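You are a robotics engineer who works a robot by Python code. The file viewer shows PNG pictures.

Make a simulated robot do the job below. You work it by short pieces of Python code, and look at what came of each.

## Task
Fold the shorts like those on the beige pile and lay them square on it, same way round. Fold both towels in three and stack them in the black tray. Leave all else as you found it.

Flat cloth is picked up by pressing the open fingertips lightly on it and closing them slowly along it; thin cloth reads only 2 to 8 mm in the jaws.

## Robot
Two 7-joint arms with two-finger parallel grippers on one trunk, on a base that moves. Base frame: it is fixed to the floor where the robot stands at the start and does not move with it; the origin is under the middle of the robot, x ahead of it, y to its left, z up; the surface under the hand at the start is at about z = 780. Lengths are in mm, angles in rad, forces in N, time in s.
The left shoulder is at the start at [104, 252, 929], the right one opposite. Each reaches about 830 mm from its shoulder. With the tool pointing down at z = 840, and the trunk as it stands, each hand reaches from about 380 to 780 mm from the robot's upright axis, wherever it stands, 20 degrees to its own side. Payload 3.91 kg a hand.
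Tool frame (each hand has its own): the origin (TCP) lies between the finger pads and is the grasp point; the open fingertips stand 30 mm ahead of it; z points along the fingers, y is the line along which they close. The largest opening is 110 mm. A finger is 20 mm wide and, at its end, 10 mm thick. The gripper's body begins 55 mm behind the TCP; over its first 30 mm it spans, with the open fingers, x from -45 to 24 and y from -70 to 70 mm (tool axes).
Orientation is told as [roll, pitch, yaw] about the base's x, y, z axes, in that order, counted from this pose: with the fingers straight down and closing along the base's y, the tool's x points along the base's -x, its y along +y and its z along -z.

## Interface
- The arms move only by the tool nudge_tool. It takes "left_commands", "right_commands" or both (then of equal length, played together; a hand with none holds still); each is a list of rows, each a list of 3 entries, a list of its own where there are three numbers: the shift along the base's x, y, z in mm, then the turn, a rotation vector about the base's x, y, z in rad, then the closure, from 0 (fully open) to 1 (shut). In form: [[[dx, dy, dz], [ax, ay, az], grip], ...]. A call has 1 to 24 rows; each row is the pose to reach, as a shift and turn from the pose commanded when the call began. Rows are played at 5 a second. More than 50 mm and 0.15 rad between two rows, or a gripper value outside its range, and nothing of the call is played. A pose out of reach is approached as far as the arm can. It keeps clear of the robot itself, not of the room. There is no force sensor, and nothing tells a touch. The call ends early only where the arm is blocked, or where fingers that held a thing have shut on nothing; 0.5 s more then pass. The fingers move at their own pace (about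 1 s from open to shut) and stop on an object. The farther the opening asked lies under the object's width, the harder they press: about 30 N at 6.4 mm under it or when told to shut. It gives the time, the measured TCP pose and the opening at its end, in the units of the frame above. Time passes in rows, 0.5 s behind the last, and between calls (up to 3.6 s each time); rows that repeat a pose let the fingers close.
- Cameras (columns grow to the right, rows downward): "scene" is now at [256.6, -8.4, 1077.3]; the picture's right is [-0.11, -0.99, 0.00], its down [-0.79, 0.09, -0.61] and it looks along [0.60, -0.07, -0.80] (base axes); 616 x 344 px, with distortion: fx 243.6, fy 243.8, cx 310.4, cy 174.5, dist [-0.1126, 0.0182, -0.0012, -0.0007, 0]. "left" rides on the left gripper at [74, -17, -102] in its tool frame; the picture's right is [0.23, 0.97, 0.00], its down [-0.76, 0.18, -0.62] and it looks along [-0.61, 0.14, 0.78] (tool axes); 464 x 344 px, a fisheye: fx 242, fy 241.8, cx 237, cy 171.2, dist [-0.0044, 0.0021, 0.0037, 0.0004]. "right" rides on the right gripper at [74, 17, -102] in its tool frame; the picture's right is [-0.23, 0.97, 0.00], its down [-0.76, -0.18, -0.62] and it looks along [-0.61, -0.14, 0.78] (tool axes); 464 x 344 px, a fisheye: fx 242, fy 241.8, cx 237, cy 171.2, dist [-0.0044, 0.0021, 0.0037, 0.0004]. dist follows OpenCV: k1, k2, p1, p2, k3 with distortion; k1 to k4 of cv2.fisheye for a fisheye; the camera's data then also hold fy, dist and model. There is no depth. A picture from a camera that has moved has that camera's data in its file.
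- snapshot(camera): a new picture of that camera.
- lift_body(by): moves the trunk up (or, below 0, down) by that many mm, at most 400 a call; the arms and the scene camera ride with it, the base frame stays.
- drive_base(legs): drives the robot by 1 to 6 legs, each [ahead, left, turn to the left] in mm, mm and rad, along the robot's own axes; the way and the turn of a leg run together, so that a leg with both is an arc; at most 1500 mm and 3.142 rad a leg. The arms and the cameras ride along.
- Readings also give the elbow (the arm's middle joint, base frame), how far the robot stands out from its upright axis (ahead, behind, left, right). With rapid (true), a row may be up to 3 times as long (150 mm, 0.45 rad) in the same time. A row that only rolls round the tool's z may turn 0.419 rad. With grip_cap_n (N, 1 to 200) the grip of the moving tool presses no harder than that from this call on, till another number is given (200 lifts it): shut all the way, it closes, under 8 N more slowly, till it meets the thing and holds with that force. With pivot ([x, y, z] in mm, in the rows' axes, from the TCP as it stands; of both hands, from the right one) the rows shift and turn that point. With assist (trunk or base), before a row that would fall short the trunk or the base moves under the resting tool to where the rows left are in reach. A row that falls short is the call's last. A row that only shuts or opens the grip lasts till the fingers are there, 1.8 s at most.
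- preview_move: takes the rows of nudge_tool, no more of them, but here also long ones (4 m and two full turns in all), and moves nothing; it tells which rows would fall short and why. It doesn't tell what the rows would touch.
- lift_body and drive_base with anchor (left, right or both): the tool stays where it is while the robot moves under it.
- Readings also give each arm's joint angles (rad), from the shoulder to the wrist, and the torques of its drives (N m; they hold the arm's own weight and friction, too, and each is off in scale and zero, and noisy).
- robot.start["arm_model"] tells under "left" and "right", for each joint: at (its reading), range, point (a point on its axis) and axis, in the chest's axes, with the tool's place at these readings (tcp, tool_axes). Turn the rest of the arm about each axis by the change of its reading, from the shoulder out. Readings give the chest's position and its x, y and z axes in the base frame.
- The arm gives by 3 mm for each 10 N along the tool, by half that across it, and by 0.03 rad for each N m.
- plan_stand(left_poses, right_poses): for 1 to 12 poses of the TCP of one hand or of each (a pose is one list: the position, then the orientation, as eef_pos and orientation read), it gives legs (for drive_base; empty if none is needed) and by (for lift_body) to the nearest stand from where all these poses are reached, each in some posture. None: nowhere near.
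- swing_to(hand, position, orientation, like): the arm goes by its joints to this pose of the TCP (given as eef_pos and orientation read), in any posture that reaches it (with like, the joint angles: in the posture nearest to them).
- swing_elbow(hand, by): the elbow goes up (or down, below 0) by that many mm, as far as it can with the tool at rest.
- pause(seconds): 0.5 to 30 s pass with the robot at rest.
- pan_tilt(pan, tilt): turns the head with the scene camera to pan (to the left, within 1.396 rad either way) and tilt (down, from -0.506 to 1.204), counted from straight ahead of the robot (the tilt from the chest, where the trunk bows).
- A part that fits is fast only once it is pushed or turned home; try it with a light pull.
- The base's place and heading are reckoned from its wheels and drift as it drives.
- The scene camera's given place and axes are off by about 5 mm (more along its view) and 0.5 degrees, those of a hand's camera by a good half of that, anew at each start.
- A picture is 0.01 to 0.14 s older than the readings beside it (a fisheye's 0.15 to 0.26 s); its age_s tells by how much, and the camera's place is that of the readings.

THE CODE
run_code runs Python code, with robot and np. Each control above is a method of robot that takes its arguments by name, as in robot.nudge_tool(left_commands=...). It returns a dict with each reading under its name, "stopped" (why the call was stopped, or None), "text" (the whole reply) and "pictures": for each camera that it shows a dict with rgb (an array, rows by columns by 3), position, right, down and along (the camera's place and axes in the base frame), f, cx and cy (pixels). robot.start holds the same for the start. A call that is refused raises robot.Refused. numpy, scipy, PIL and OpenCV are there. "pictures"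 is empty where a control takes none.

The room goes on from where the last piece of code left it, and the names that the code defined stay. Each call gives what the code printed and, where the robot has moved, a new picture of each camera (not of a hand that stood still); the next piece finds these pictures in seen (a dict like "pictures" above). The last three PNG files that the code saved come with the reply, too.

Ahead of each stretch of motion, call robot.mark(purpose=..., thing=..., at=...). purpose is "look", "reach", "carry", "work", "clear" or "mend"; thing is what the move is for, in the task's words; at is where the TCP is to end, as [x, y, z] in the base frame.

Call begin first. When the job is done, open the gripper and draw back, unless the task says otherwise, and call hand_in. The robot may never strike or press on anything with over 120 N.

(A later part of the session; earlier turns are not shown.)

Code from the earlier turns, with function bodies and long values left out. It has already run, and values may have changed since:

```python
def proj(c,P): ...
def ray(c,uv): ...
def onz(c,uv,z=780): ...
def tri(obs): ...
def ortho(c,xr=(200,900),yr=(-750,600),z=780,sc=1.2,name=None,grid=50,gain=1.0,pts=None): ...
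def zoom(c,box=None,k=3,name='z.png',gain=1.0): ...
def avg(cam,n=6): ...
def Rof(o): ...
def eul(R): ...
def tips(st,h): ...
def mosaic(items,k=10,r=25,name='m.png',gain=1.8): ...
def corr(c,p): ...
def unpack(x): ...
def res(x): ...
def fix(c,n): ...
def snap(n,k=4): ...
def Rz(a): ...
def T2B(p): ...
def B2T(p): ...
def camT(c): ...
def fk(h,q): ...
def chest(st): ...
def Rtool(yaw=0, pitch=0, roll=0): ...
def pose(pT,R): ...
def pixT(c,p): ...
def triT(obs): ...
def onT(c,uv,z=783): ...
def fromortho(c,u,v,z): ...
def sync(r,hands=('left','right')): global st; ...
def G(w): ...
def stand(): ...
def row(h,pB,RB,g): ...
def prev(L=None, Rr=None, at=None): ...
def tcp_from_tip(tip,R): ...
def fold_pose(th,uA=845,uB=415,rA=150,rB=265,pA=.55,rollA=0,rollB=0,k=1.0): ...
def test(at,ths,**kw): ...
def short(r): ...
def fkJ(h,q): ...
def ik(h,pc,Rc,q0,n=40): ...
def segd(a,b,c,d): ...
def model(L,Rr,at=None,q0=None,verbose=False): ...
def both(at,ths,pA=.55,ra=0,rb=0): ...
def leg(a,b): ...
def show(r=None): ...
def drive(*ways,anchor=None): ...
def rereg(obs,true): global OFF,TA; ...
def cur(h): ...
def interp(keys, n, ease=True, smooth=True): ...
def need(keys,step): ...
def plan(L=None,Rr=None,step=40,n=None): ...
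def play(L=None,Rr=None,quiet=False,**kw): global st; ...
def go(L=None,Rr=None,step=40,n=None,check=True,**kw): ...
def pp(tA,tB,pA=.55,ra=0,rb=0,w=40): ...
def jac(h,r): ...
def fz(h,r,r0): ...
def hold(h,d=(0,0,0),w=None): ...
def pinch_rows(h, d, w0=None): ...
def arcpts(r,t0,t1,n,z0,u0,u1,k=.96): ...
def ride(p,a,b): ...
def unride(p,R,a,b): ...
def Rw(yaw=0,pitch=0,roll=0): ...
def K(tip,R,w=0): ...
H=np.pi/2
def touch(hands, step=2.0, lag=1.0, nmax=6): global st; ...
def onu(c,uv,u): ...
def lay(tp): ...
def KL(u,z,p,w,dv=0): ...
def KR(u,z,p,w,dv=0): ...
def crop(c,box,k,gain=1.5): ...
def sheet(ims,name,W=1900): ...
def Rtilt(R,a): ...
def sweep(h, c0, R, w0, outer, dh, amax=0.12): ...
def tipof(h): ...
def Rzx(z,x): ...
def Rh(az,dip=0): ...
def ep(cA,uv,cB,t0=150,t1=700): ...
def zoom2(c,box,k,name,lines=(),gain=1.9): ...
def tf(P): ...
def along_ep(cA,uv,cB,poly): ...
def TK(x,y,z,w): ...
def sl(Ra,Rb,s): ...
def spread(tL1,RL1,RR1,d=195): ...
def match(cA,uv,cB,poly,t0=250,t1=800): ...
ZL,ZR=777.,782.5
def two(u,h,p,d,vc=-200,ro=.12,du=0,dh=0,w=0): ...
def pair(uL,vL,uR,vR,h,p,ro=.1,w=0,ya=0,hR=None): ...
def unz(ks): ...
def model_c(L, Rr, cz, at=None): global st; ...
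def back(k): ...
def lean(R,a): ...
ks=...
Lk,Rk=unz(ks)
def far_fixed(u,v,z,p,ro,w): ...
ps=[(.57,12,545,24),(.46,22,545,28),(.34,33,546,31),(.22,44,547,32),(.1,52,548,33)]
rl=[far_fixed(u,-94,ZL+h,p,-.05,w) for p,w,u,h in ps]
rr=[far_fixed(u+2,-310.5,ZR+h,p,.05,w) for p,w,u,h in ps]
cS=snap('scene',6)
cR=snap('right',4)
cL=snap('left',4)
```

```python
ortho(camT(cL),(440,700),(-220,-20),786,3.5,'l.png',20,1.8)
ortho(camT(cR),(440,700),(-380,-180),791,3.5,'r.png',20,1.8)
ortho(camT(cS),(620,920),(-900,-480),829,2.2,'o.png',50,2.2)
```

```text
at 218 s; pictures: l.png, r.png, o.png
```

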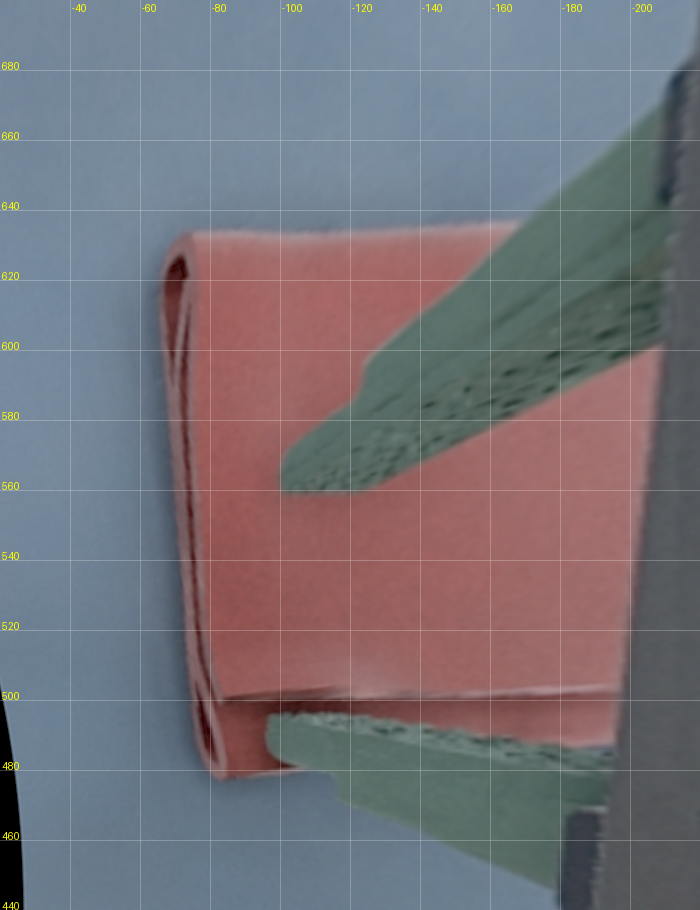

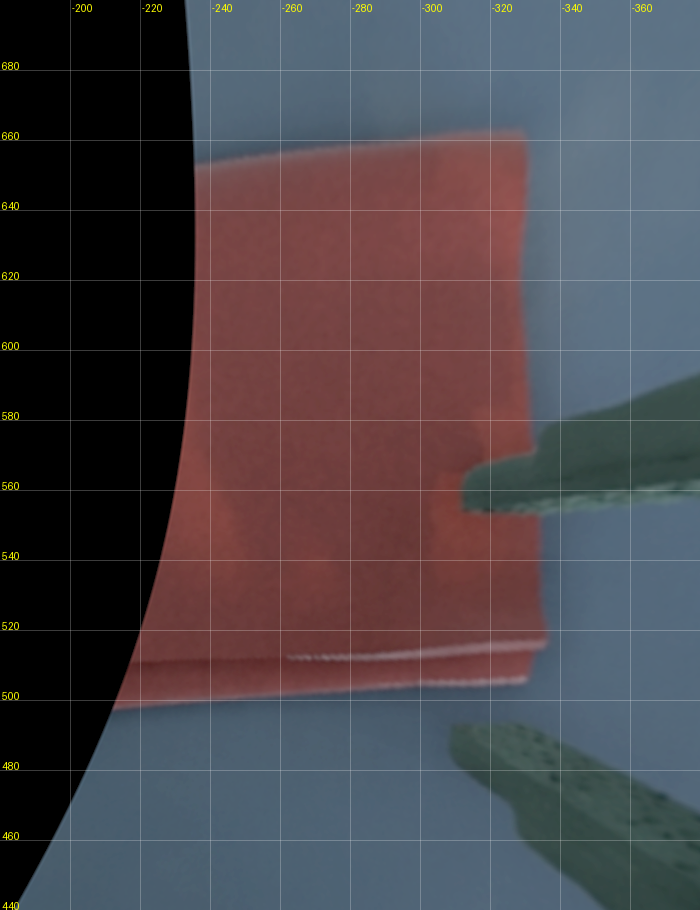

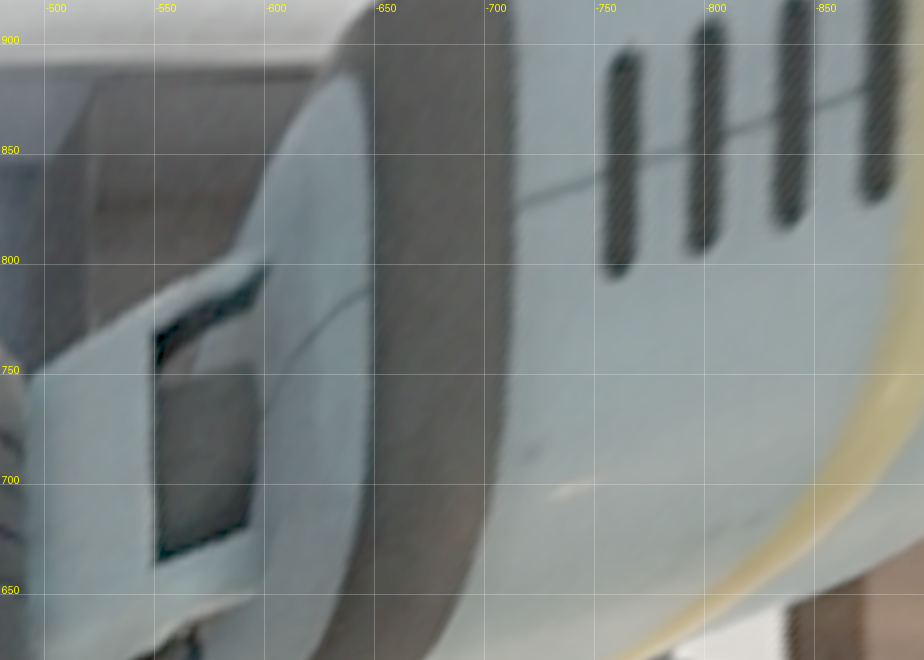

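```python
Rg=Rw(-H+.07,0,0);Rgt=Rtilt(Rg,-7/62)
gL=np.array([500.5,-102,779.]);gR=np.array([525.5,-307,785.])
Lk=[K(gL+[2,1,24],Rgt,52),K(gL+[0,0,10],Rgt,52),K(gL,Rgt,52)];Rk=[K(gR+[0,0,22],Rgt,52),K(gR+[0,0,10],Rgt,52),K(gR,Rgt,52)]
robot.mark(purpose='reach',thing='folded red towel',at=list(T2B(Rk[-1][0])))
r=go(Lk,Rk,step=10)
```

```text
left T [ 496.6 -102.7  812.2] cmd [ 497.1 -102.2  808.8] z [ 0.12  0.   -0.99] w 52.0 elbow [ 470.  204. 1034.] tq [13.56, 1.25, 4.37, 1.75, 0.28, 0.1, -0.08] q [1.794, 0.569, -1.686, 2.185, 1.115, -1.504, 0.155]
right T [ 521.1 -307.7  817. ] cmd [ 522.1 -307.2  814.8] z [ 0.12  0.01 -0.99] w 51.7 elbow [ 491. -579. 1154.] tq [14.91, -0.23, 5.53, 0.38, 0.12, -0.06, -0.02] q [2.238, 0.457, -2.133, 2.124, -1.834, 1.087, 0.075]
stand [ 120.12  -201.417   -0.003] stopped None t 220.1 chest z 1127.2
at 220 s; pictures: scene, right, left
```

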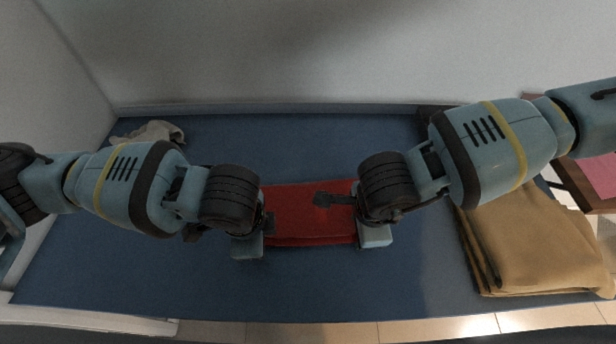

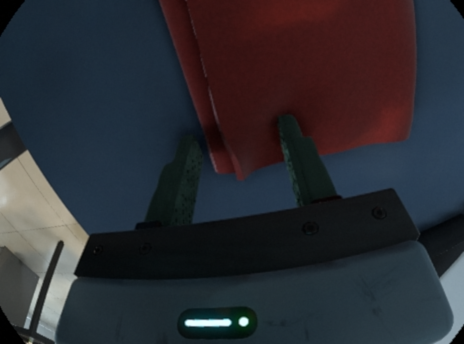

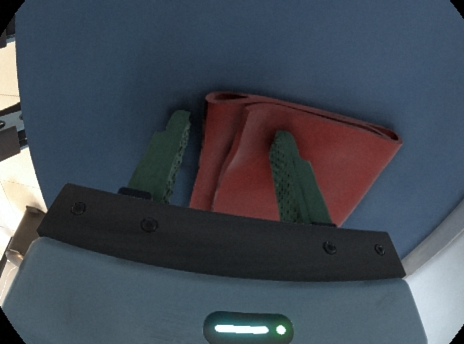

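```python
def sweep2(c0,R,w0,outer,dh,amax,wf):
    d=-outer*R[:,1].copy();d[2]=0;d/=np.linalg.norm(d)
    ws=np.linspace(w0,wf+8,int(round((w0-wf-8)/5.5))+1)[1:]
    rows=[K(c0+d*(w0-w)/2,Rtilt(R,outer*min(amax,dh/(w+10))),w) for w in ws]
    return rows+[K(c0+d*(w0-wf)/2,Rtilt(R,outer*min(amax,dh/(wf+14))),0)]*3
rl=sweep2(gL+[0,0,1],Rg,52,-1,7,.24,13);rr=sweep2(gR,Rg,52,-1,7,.24,13)
robot.mark(purpose='work',thing='folded red towel: pinch its near edge',at=list(T2B(rr[-1][0])))
play(rl,rr)
cR=snap('right',4); cL=snap('left',4)
zoom(cL,(160,60,400,220),4,'l.png',2);zoom(cR,(160,60,400,220),4,'r.png',2.2)
```

```text
left T [ 511.6 -101.9  813.3] cmd [ 512.8 -101.1  809.1] z [ 0.24  0.01 -0.97] w 9.2 elbow [ 471.  203. 1035.] tq [14.58, 2.06, 4.32, 0.93, 0.21, -0.3, -0.07] q [1.799, 0.565, -1.71, 2.206, 0.981, -1.52, 0.19]
right T [ 535.9 -305.1  818.2] cmd [ 537.8 -306.1  814.1] z [ 0.24  0.02 -0.97] w 7.7 elbow [ 491. -580. 1152.] tq [14.09, 1.04, 4.07, -0.62, 0.12, 0.66, -0.1] q [2.231, 0.459, -2.14, 2.149, -2.002, 1.094, 0.168]
stand [ 120.12  -201.417   -0.003] stopped None t 222.3 chest z 1127.1
at 222 s; pictures: scene, right, left, l.png, r.png
```

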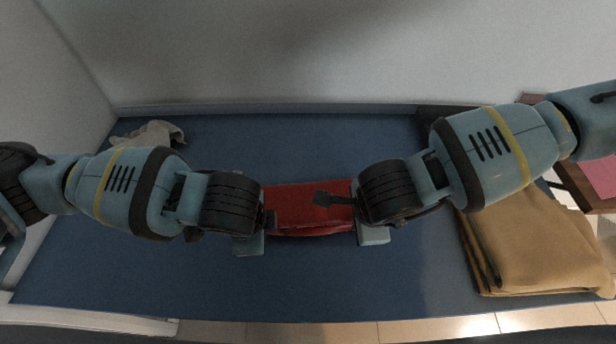

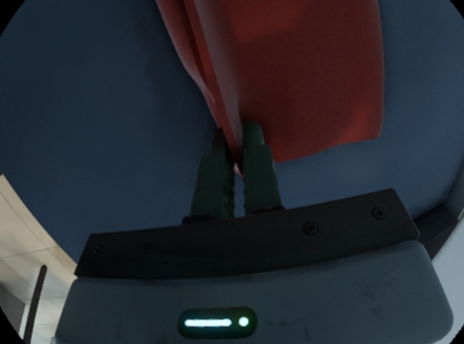

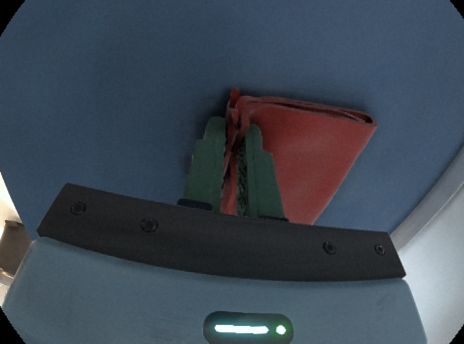

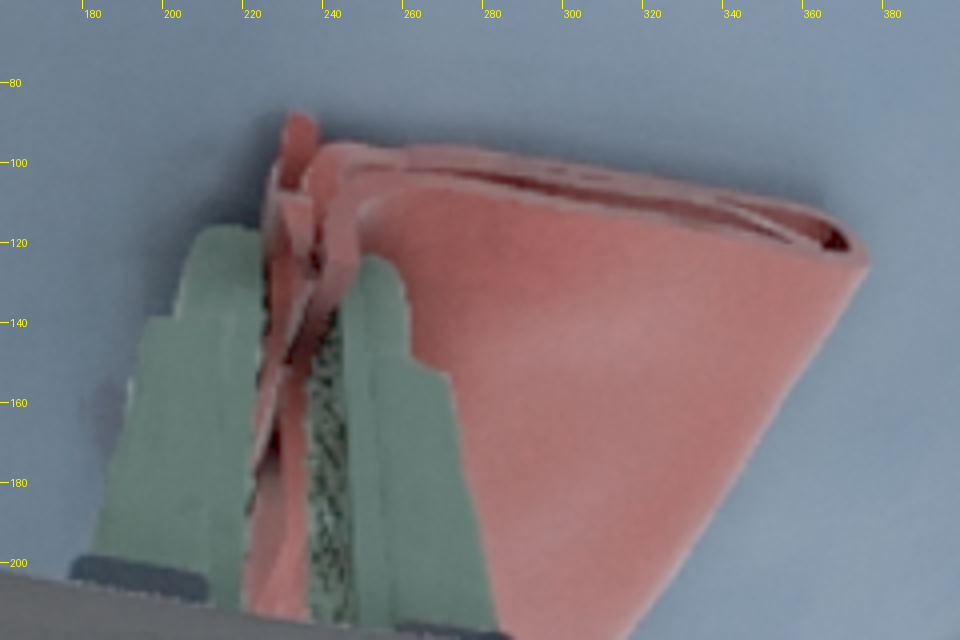

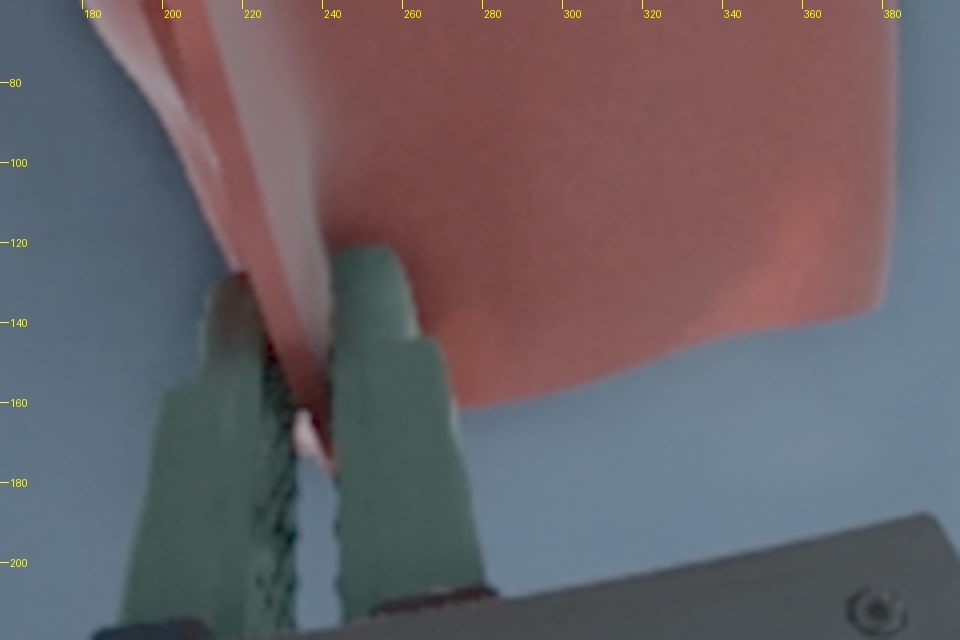

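```python
ks=[pair(528,-101,551,-304.5,55,.28,.03,ya=.06),pair(560,-100,578,-303.5,122,.35,.05,ya=.04),pair(660,-99.5,671,-303,185,.45,.08,ya=.01),pair(780,-99.5,789,-303,205,.52,.08)]
Lk,Rk=unz(ks)
robot.mark(purpose='carry',thing='folded red towel to the black tray',at=list(T2B([800,-787,900])))
r=go(Lk,Rk,step=26)
cS=snap('scene',6);cR=snap('right',4); cL=snap('left',4)
zoom(cS,(200,0,420,150),4,'s.png',2)
```

```text
left T [ 764.6  -97.8 1008.1] cmd [ 765.1  -97.4 1008. ] z [ 0.49 -0.07 -0.87] w 7.7 elbow [ 497.  168. 1133.] tq [21.99, 1.76, 8.44, 0.79, -0.45, 0.36, -0.03] q [2.108, 0.454, -1.464, 1.513, 1.183, -1.379, -0.464]
right T [ 773.4 -305.  1013.1] cmd [ 774.1 -305.1 1013.5] z [ 0.49  0.07 -0.87] w 6.6 elbow [ 485. -556. 1217.] tq [21.62, 0.85, 7.56, -2.8, -0.42, -0.38, 0.02] q [2.419, 0.391, -1.92, 1.459, -1.656, 1.086, -0.428]
stand [ 120.12  -201.417   -0.003] stopped None t 226.4 chest z 1126.7
at 227 s; pictures: scene, right, left, s.png
```

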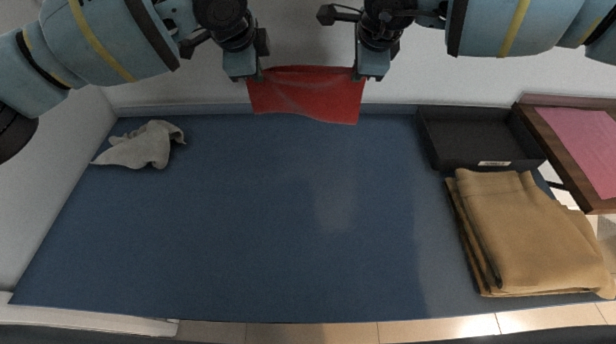

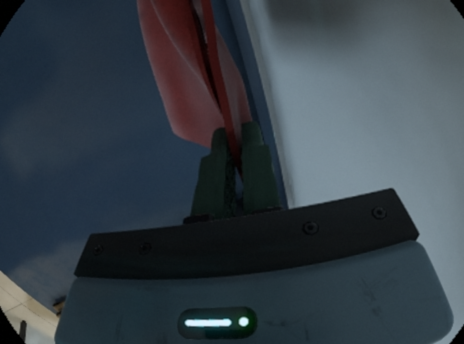

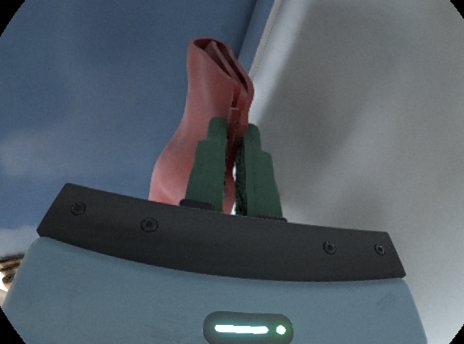

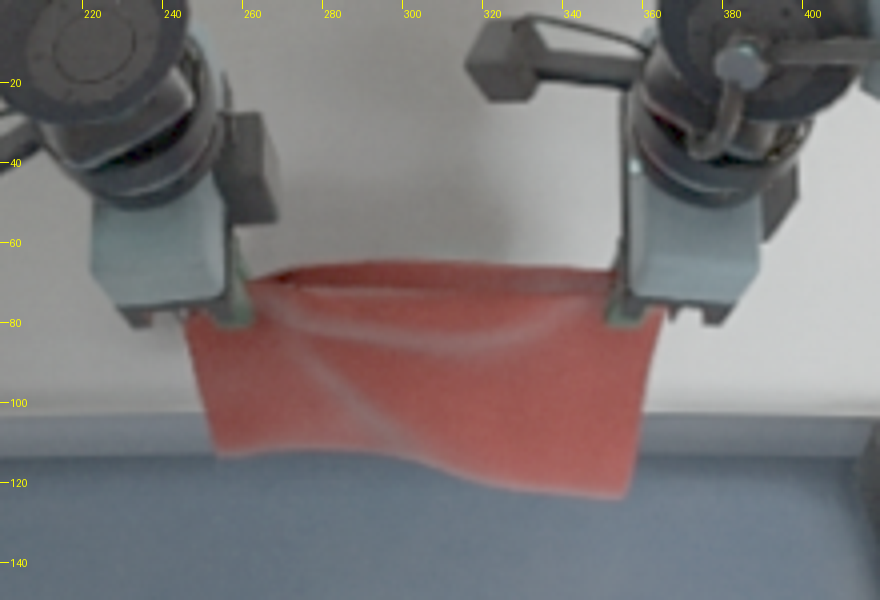

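```python
print(triT([(cS,(254,113)),(cL,(192,42))]),triT([(cS,(355,123)),(cR,(175,134))]),triT([(cS,(355,123)),(cR,(210,146))]))
cS_A=cS
ortho(camT(cS),(620,920),(-900,-480),829,2.2,'o.png',50,2.2)
zoom(cS,(70,100,210,190),7,'g.png',1.6)
```

```text
(array([783.7, -73.2, 881.8]), [[0.0, -0.0], [-0.1, -0.1]]) (array([ 766.6, -322.1,  866.1]), [[1.6, -0.5], [-1.9, -3.3]]) (array([ 795.7, -342.8,  851.9]), [[7.4, -4.1], [-11.2, -13.8]])
at 227 s; pictures: o.png, g.png
```

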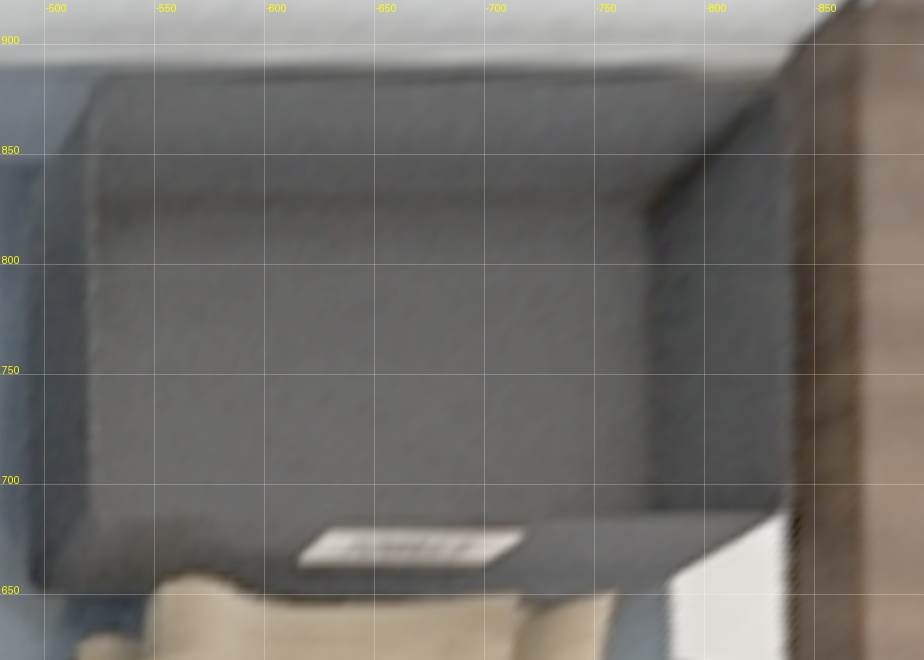

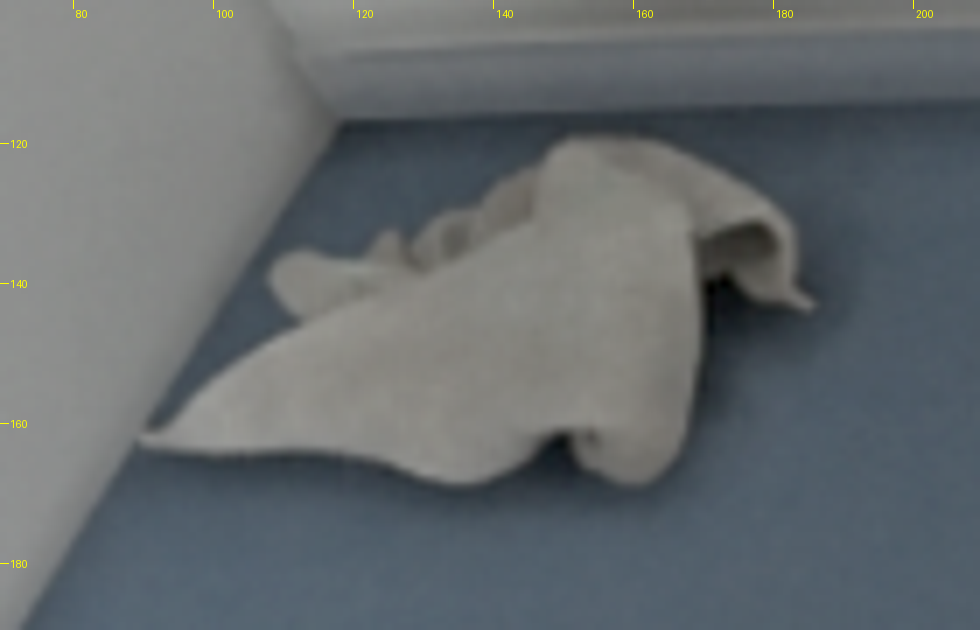

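```python
drive((105,-681,0.0))
cS=snap('scene',6);cR=snap('right',4); cL=snap('left',4)
ortho(camT(cS),(330,920),(-900,-480),829,1.8,'o.png',50,2.2)
ortho(camT(cS),(330,920),(-900,-480),782,1.8,'o2.png',50,2.2)
```

```text
[[-14.491069164261239, -479.6029739082026, 0.0026237715436642772]]
left T [ 747.7 -581.3 1008.7] cmd [ 747.7 -581.3 1008.7] z [ 0.49 -0.08 -0.87] w 7.7 elbow [ 481. -314. 1133.] tq [22.28, 1.33, 8.32, 0.15, -0.35, 0.25, -0.04] q [2.108, 0.456, -1.464, 1.515, 1.183, -1.379, -0.464]
right T [ 754.7 -789.7 1013.1] cmd [ 754.7 -789.7 1013.1] z [ 0.5   0.07 -0.87] w 6.6 elbow [  466. -1038.  1217.] tq [21.17, 0.56, 7.77, -2.92, -0.34, -0.3, -0.04] q [2.421, 0.391, -1.922, 1.461, -1.658, 1.084, -0.426]
stand [  99.122 -681.283   -0.008] stopped None t 232.2 chest z 1126.7
at 232 s; pictures: scene, right, left, o.png, o2.png
```

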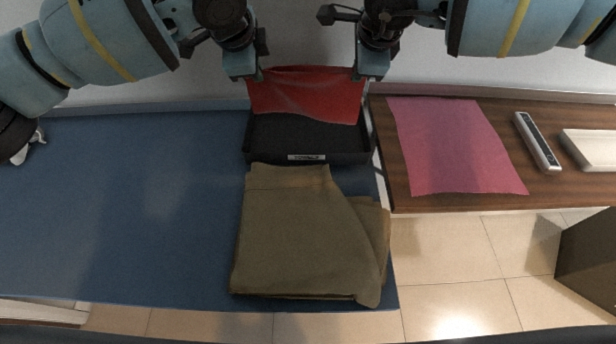

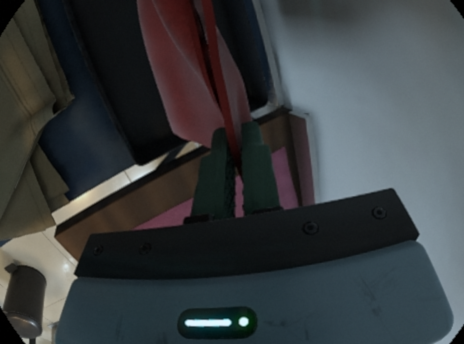

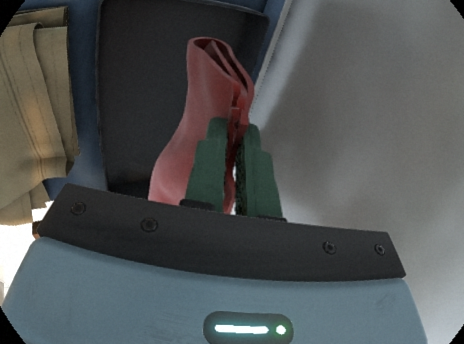

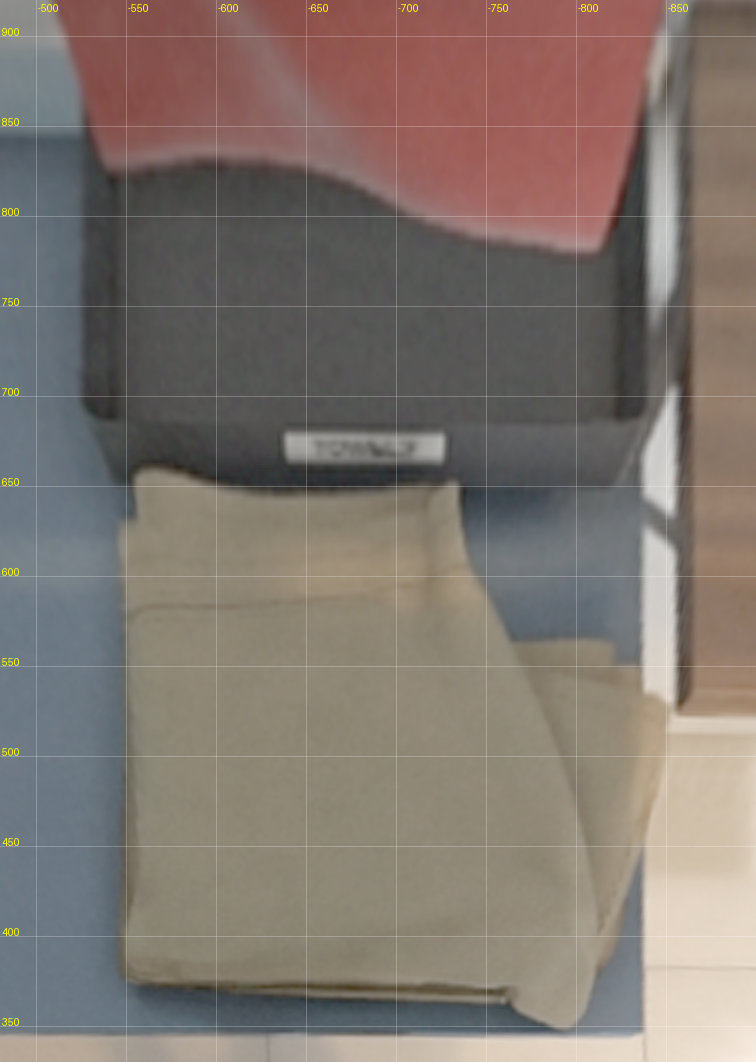

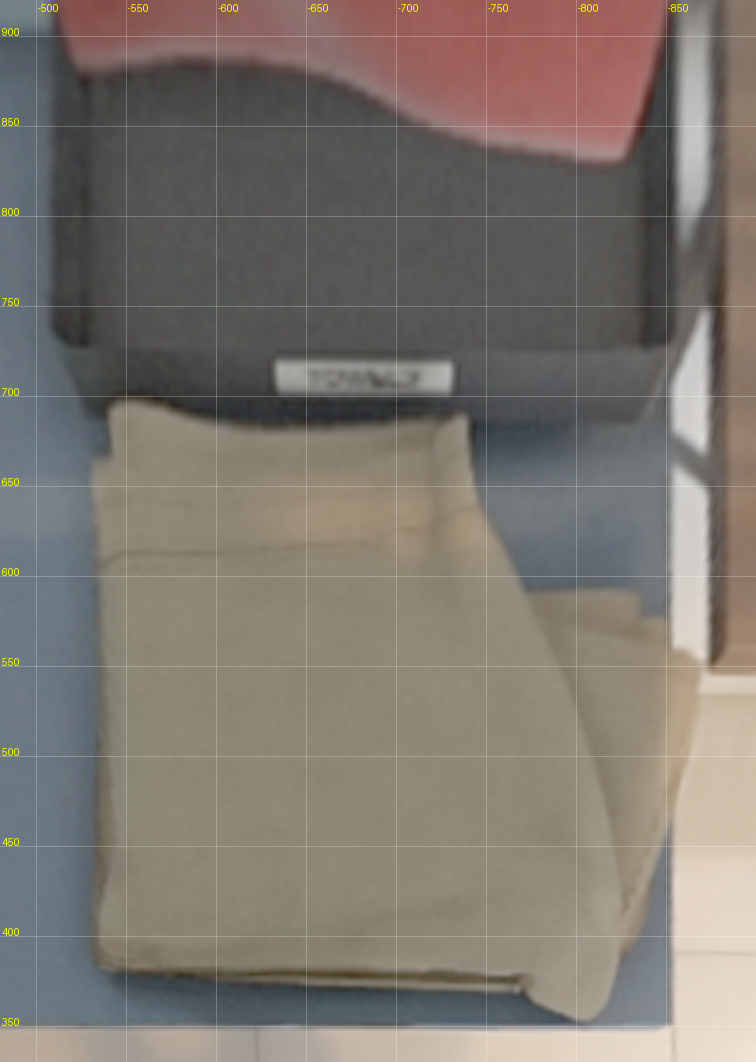

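```python
vL,vR=-578.5,-782.5
ks=[pair(812,vL,823,vR,192,.66,.06),pair(846,vL,860,vR,158,.75,.06),pair(862,vL,878,vR,124,.78,.06,hR=128),pair(836,vL,848,vR,92,.68,.06,hR=94),pair(790,vL,800,vR,50,.48,.05),pair(749,vL,758,vR,16,.26,.04)]
Lk,Rk=unz(ks)
l,r=plan(Lk,Rk,18);print(len(l),max(tp[0][0]+30*tp[1][0,2] for tp in r),model(l,r)[0][::4])
robot.mark(purpose='carry',thing='folded red towel into the black tray',at=list(T2B(Rk[-1][0])))
r=go(Lk,Rk,step=18)
cS=snap('scene',6);cR=snap('right',4); cL=snap('left',4)
zoom(cS,(220,60,400,180),5,'s.png',2.2);zoom(cL,(60,0,420,220),3,'l.png',2.2);zoom(cR,(60,0,420,220),3,'r.png',2.4)
```

```text
22 877.8767809925396 [(208, 0, 0, -316), (207, 0, 0, -327), (207, 1, 0, -345), (207, 0, 0, -342), (207, 0, 0, -340), (207, 0, 0, -344)]
left T [ 741.7 -577.3  822.6] cmd [ 741.3 -577.3  822. ] z [ 0.26 -0.04 -0.97] w 7.7 elbow [ 485. -346. 1050.] tq [21.28, 1.2, 6.96, 1.83, 0.21, -0.08, 0.04] q [1.857, 0.354, -1.566, 1.255, 1.213, -1.26, -0.602]
right T [ 750.9 -783.1  828.7] cmd [ 750.3 -783.7  827.5] z [ 0.26  0.04 -0.97] w 6.1 elbow [ 494. -995. 1112.] tq [21.23, -0.49, 6.57, -1.33, 0.06, 0.02, -0.02] q [2.087, 0.257, -1.963, 1.175, -1.595, 1.03, -0.609]
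stand [  99.203 -681.4     -0.008] stopped None t 237.3 chest z 1126.5
at 237 s; pictures: scene, right, left, s.png, l.png, r.png
```

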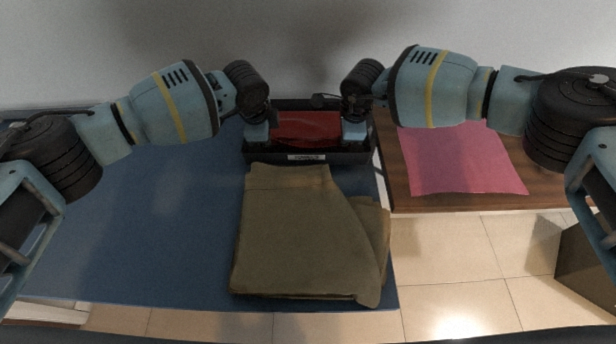

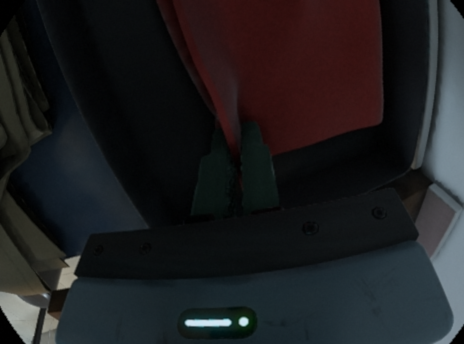

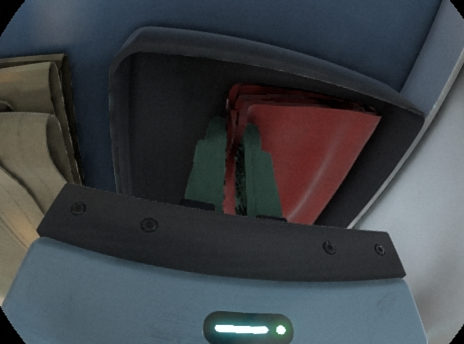

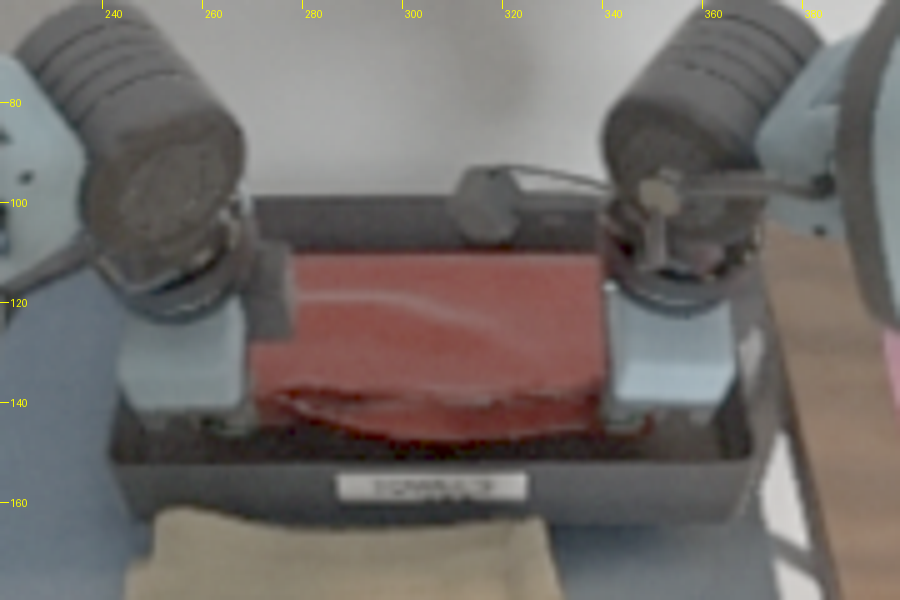

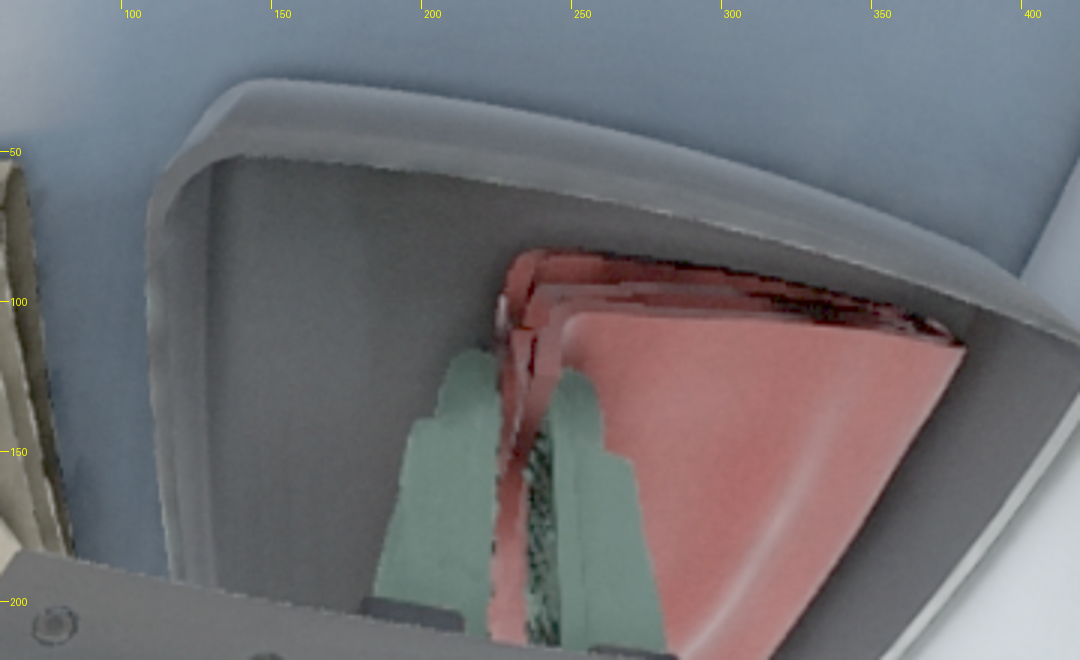

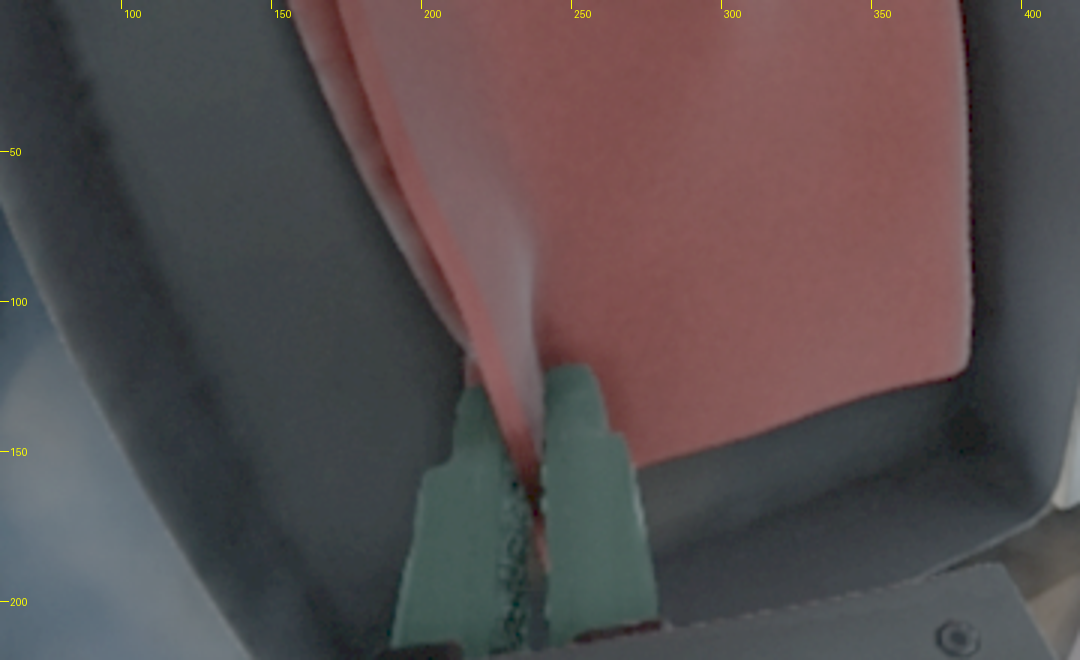

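```python
ps=[(.26,15,753,19),(.26,25,753,24),(.26,35,753,33),(.26,42,751,48),(.26,44,745,72),(.26,44,735,102),(.26,44,722,132)]
rl=[far_fixed(u,vL,ZL+h,p,-.04,w) for p,w,u,h in ps];rr=[far_fixed(u+8,vR,ZR+h,p,.04,w) for p,w,u,h in ps]
robot.mark(purpose='clear',thing='folded red towel',at=list(T2B(rr[-1][0])))
play(rl,rr)
cS=snap('scene',6);cR=snap('right',4); cL=snap('left',4)
zoom(cS,(220,60,400,180),5,'s.png',2.2)
ortho(camT(cL),(660,920),(-860,-500),790,2.6,'l.png',50,2.2);ortho(camT(cR),(660,920),(-860,-500),795,2.6,'r.png',50,2.4)
```

```text
left T [ 693.  -577.   931.8] cmd [ 693.  -577.6  932.3] z [ 0.26 -0.04 -0.97] w 42.3 elbow [ 480. -308. 1103.] tq [21.54, 0.11, 8.28, 0.49, 0.06, 0.09, -0.12] q [2.014, 0.471, -1.501, 1.574, 1.306, -1.466, -0.449]
right T [ 701.1 -783.6  938.2] cmd [ 701.  -783.4  937.8] z [ 0.26  0.04 -0.97] w 44.5 elbow [  475. -1035.  1186.] tq [20.33, -0.25, 7.97, -2.41, 0.02, -0.03, -0.09] q [2.318, 0.386, -1.925, 1.51, -1.541, 1.176, -0.456]
stand [  99.203 -681.4     -0.008] stopped None t 239.3 chest z 1126.9
at 239 s; pictures: scene, right, left, s.png, l.png, r.png
```

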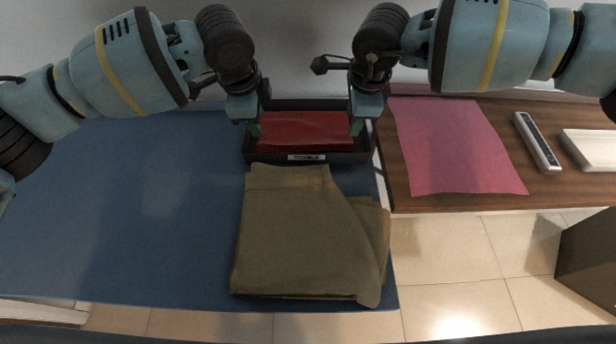

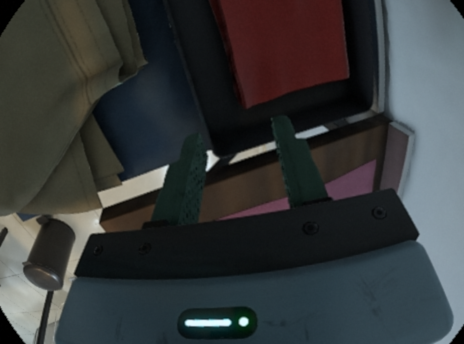

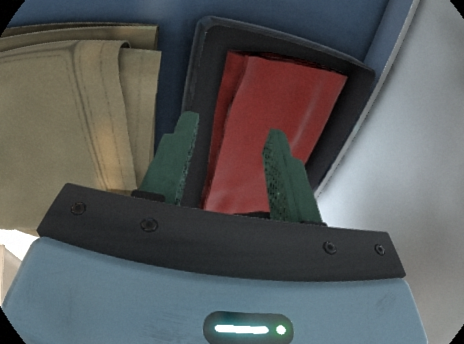

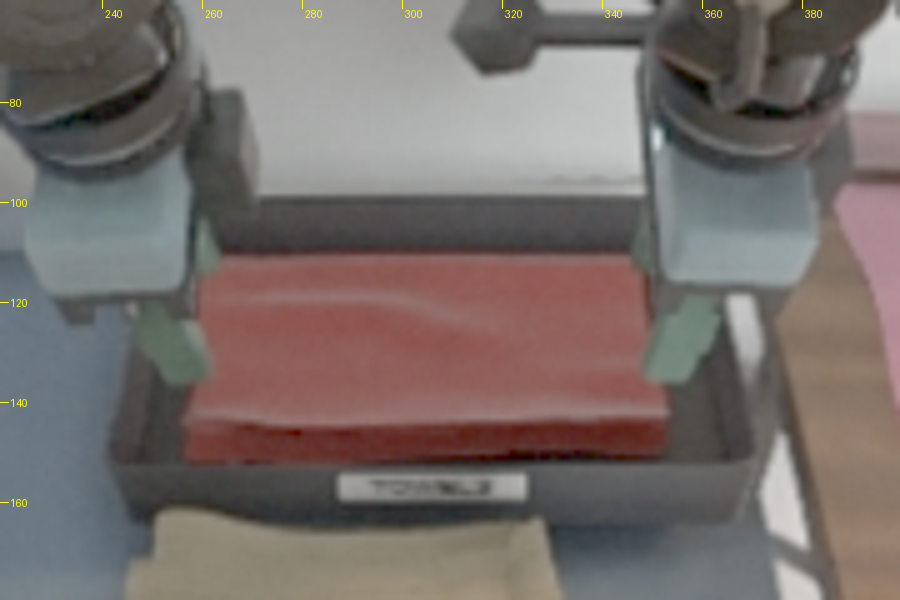

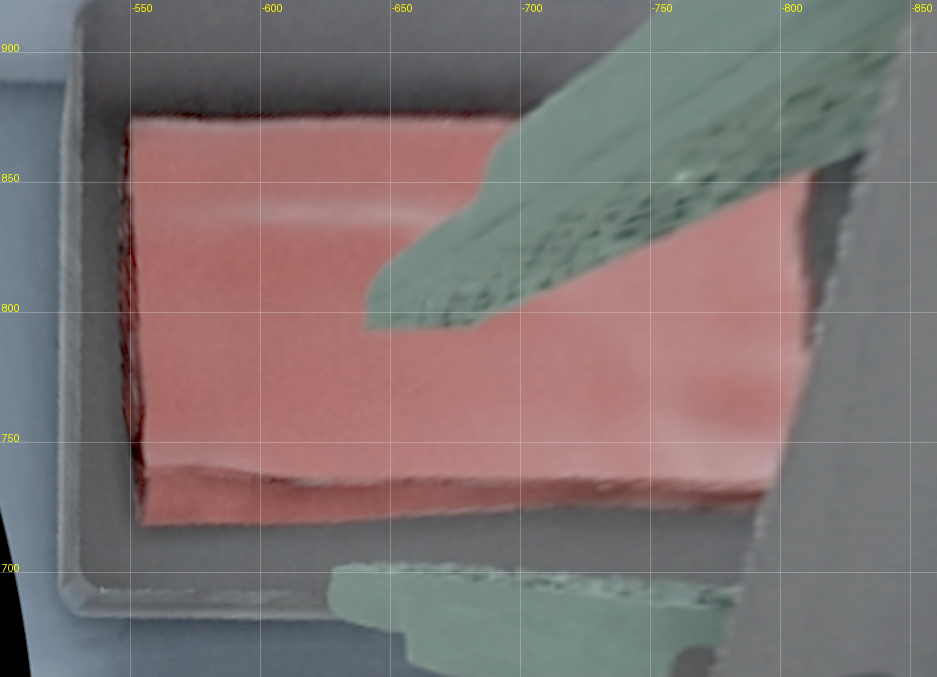

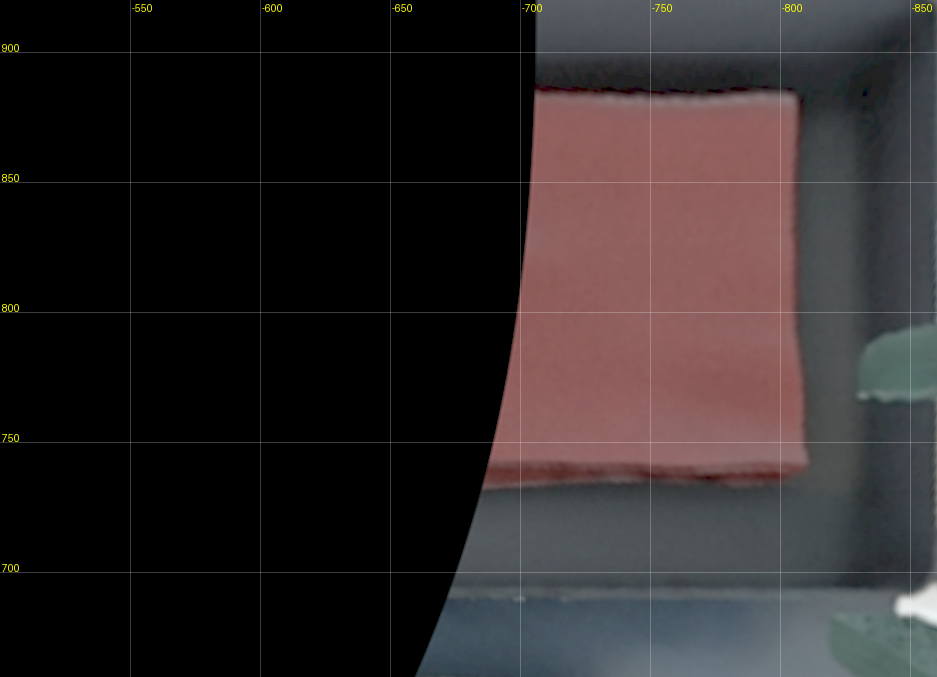

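```python
robot.mark(purpose='reach',thing='grey towel',at=list(T2B([790,175,870])))
drive((115,-190,0.0))
cS=snap('scene',8);cL=snap('left',6)
ortho(camT(cS),(330,920),(-900,450),782,.9,'o.png',50,1.8)
zoom(cS,(70,100,210,190),7,'g.png',1.3)
```

```text
[[13.92424532404661, 491.45739260070474, 0.007623771543664282]]
left T [708.6 -77.7 932.1] cmd [708.6 -77.7 932.1] z [ 0.26 -0.03 -0.97] w 42.3 elbow [ 494.  190. 1103.] tq [21.59, 1.17, 8.0, 0.81, -0.09, 0.06, -0.07] q [2.012, 0.471, -1.501, 1.574, 1.306, -1.464, -0.449]
right T [ 717.7 -283.8  938.2] cmd [ 717.7 -283.8  938.2] z [ 0.26  0.04 -0.97] w 44.5 elbow [ 494. -537. 1186.] tq [20.58, 0.56, 7.81, -1.99, -0.1, -0.18, -0.07] q [2.316, 0.384, -1.925, 1.508, -1.541, 1.176, -0.456]
stand [ 112.946 -185.753   -0.002] stopped None t 244.3 chest z 1126.9
at 244 s; pictures: scene, right, left, o.png, g.png
```

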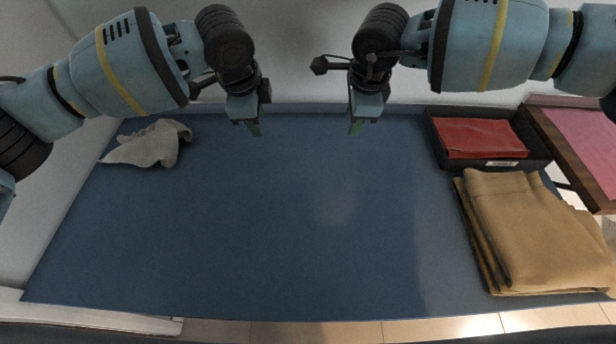

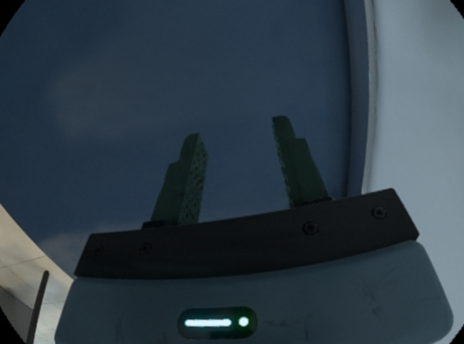

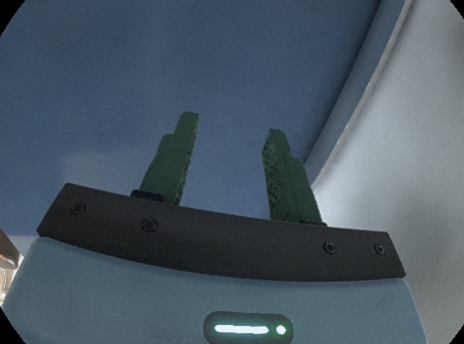

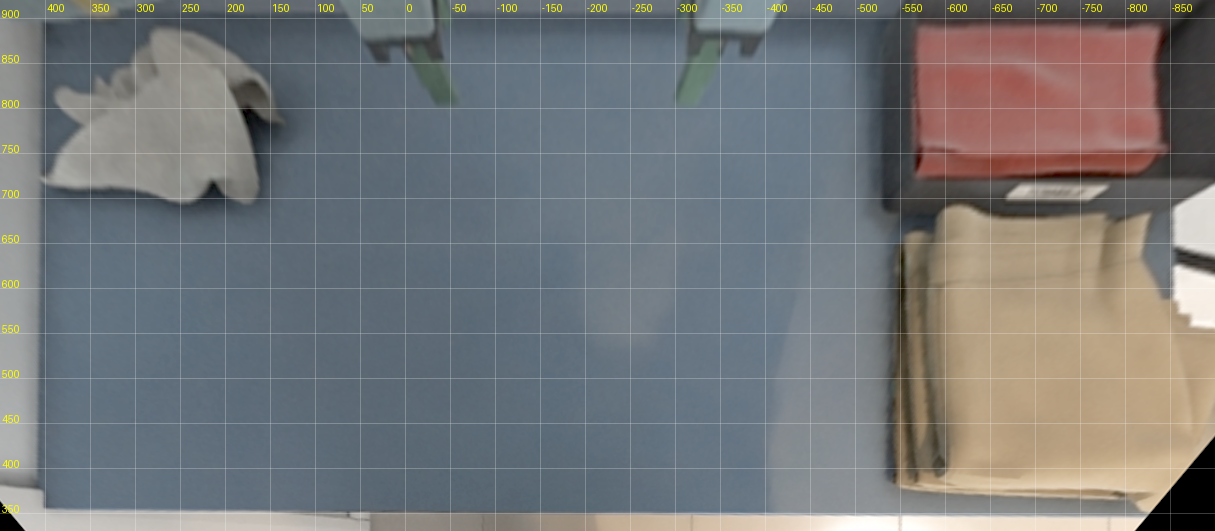

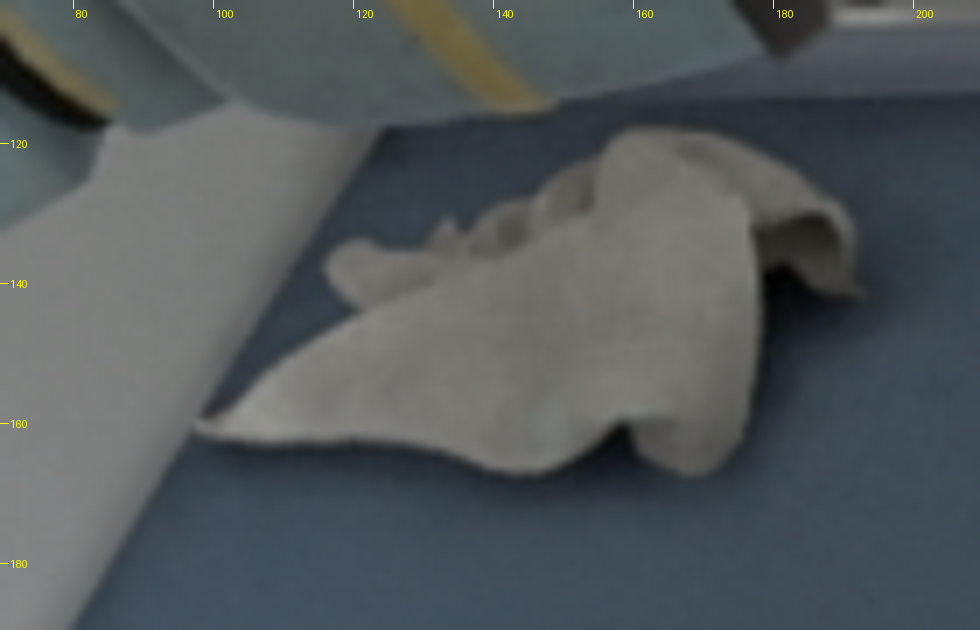

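```python
R=Rw(.45,.15,.15)
Lk=[K((735,20,935),Rw(-.55,.2,.05),46),K((745,135,935),R,46)]
l,r=plan(Lk,None,35);o,q=model(l,[cur('right')]*len(l));print(len(l),o[::3],q['left'],short(prev(l,None)))
# what the camera would see
p,Rr_,_=Lk[-1];cam=p+Rr_@[74,-17,-102];print(cam)
for P in [(800,175,835),(720,400,785),(778,135,785),(880,260,790),(700,170,785)]:
    d=Rr_.T@(np.array(P)-cam);x=d@[.23,.97,0];y=d@[-.76,.18,-.62];z=d@[-.61,.14,.78];th=np.arctan2(np.hypot(x,y),z);print(P,(np.array([237,171])+242*th*np.array([x,y])/np.hypot(x,y)).round())
```

```text
22 [(211, 0, 1, 191), (230, 0, 1, 200), (258, 0, 1, 211), (291, 0, 1, 223), (321, 0, 1, 237), (350, 0, 1, 249), (377, 0, 1, 259), (397, 0, 1, 265)] [ 2.016   0.7269 -1.3883  1.3882  1.2954 -1.6783  1.0689] ok
[ 666.7007   69.8568 1048.2015]
(800, 175, 835) [232. 121.]
(720, 400, 785) [368. 141.]
(778, 135, 785) [216.  67.]
(880, 260, 790) [243. 160.]
(700, 170, 785) [284.  37.]
at 244 s; pictures: scene
```

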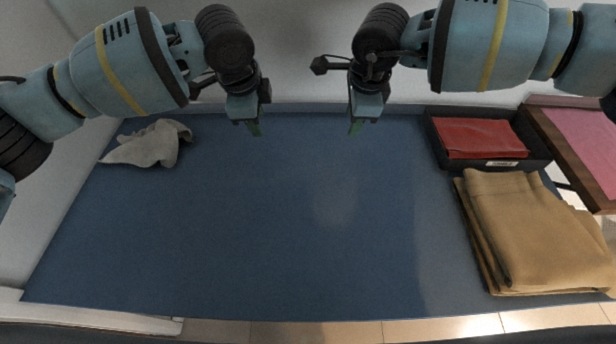

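```python
Lk=[K((738,25,935),Rw(-.55,.2,.05),46),K((760,140,930),Rw(.45,.12,.12),46)]
robot.mark(purpose='reach',thing='grey towel, top corner',at=list(T2B(Lk[-1][0])))
go(Lk,None,step=35)
cS=snap('scene',8);cL=snap('left',8)
zoom(cL,(150,0,400,200),4,'l.png',1.3)
zoom(cS,(70,100,210,190),7,'g.png',1.3)
```

```text
left T [756.8 137.8 959.3] cmd [756.4 136.4 959.6] z [ 0.12  0.12 -0.99] w 45.4 elbow [ 461.  253. 1106.] tq [22.21, 1.45, 7.34, 1.56, 0.02, -0.01, -0.02] q [2.011, 0.684, -1.37, 1.26, 1.309, -1.674, 0.99]
right T [ 718.1 -283.   938. ] cmd [ 717.7 -283.8  938.2] z [ 0.26  0.04 -0.97] w 44.5 elbow [ 494. -537. 1186.] tq [20.78, 0.02, 7.82, -2.19, -0.06, -0.08, -0.06] q [2.32, 0.386, -1.923, 1.51, -1.539, 1.178, -0.456]
stand [ 113.    -185.458   -0.002] stopped None t 249.1 chest z 1125.9
at 249 s; pictures: scene, left, l.png, g.png
```

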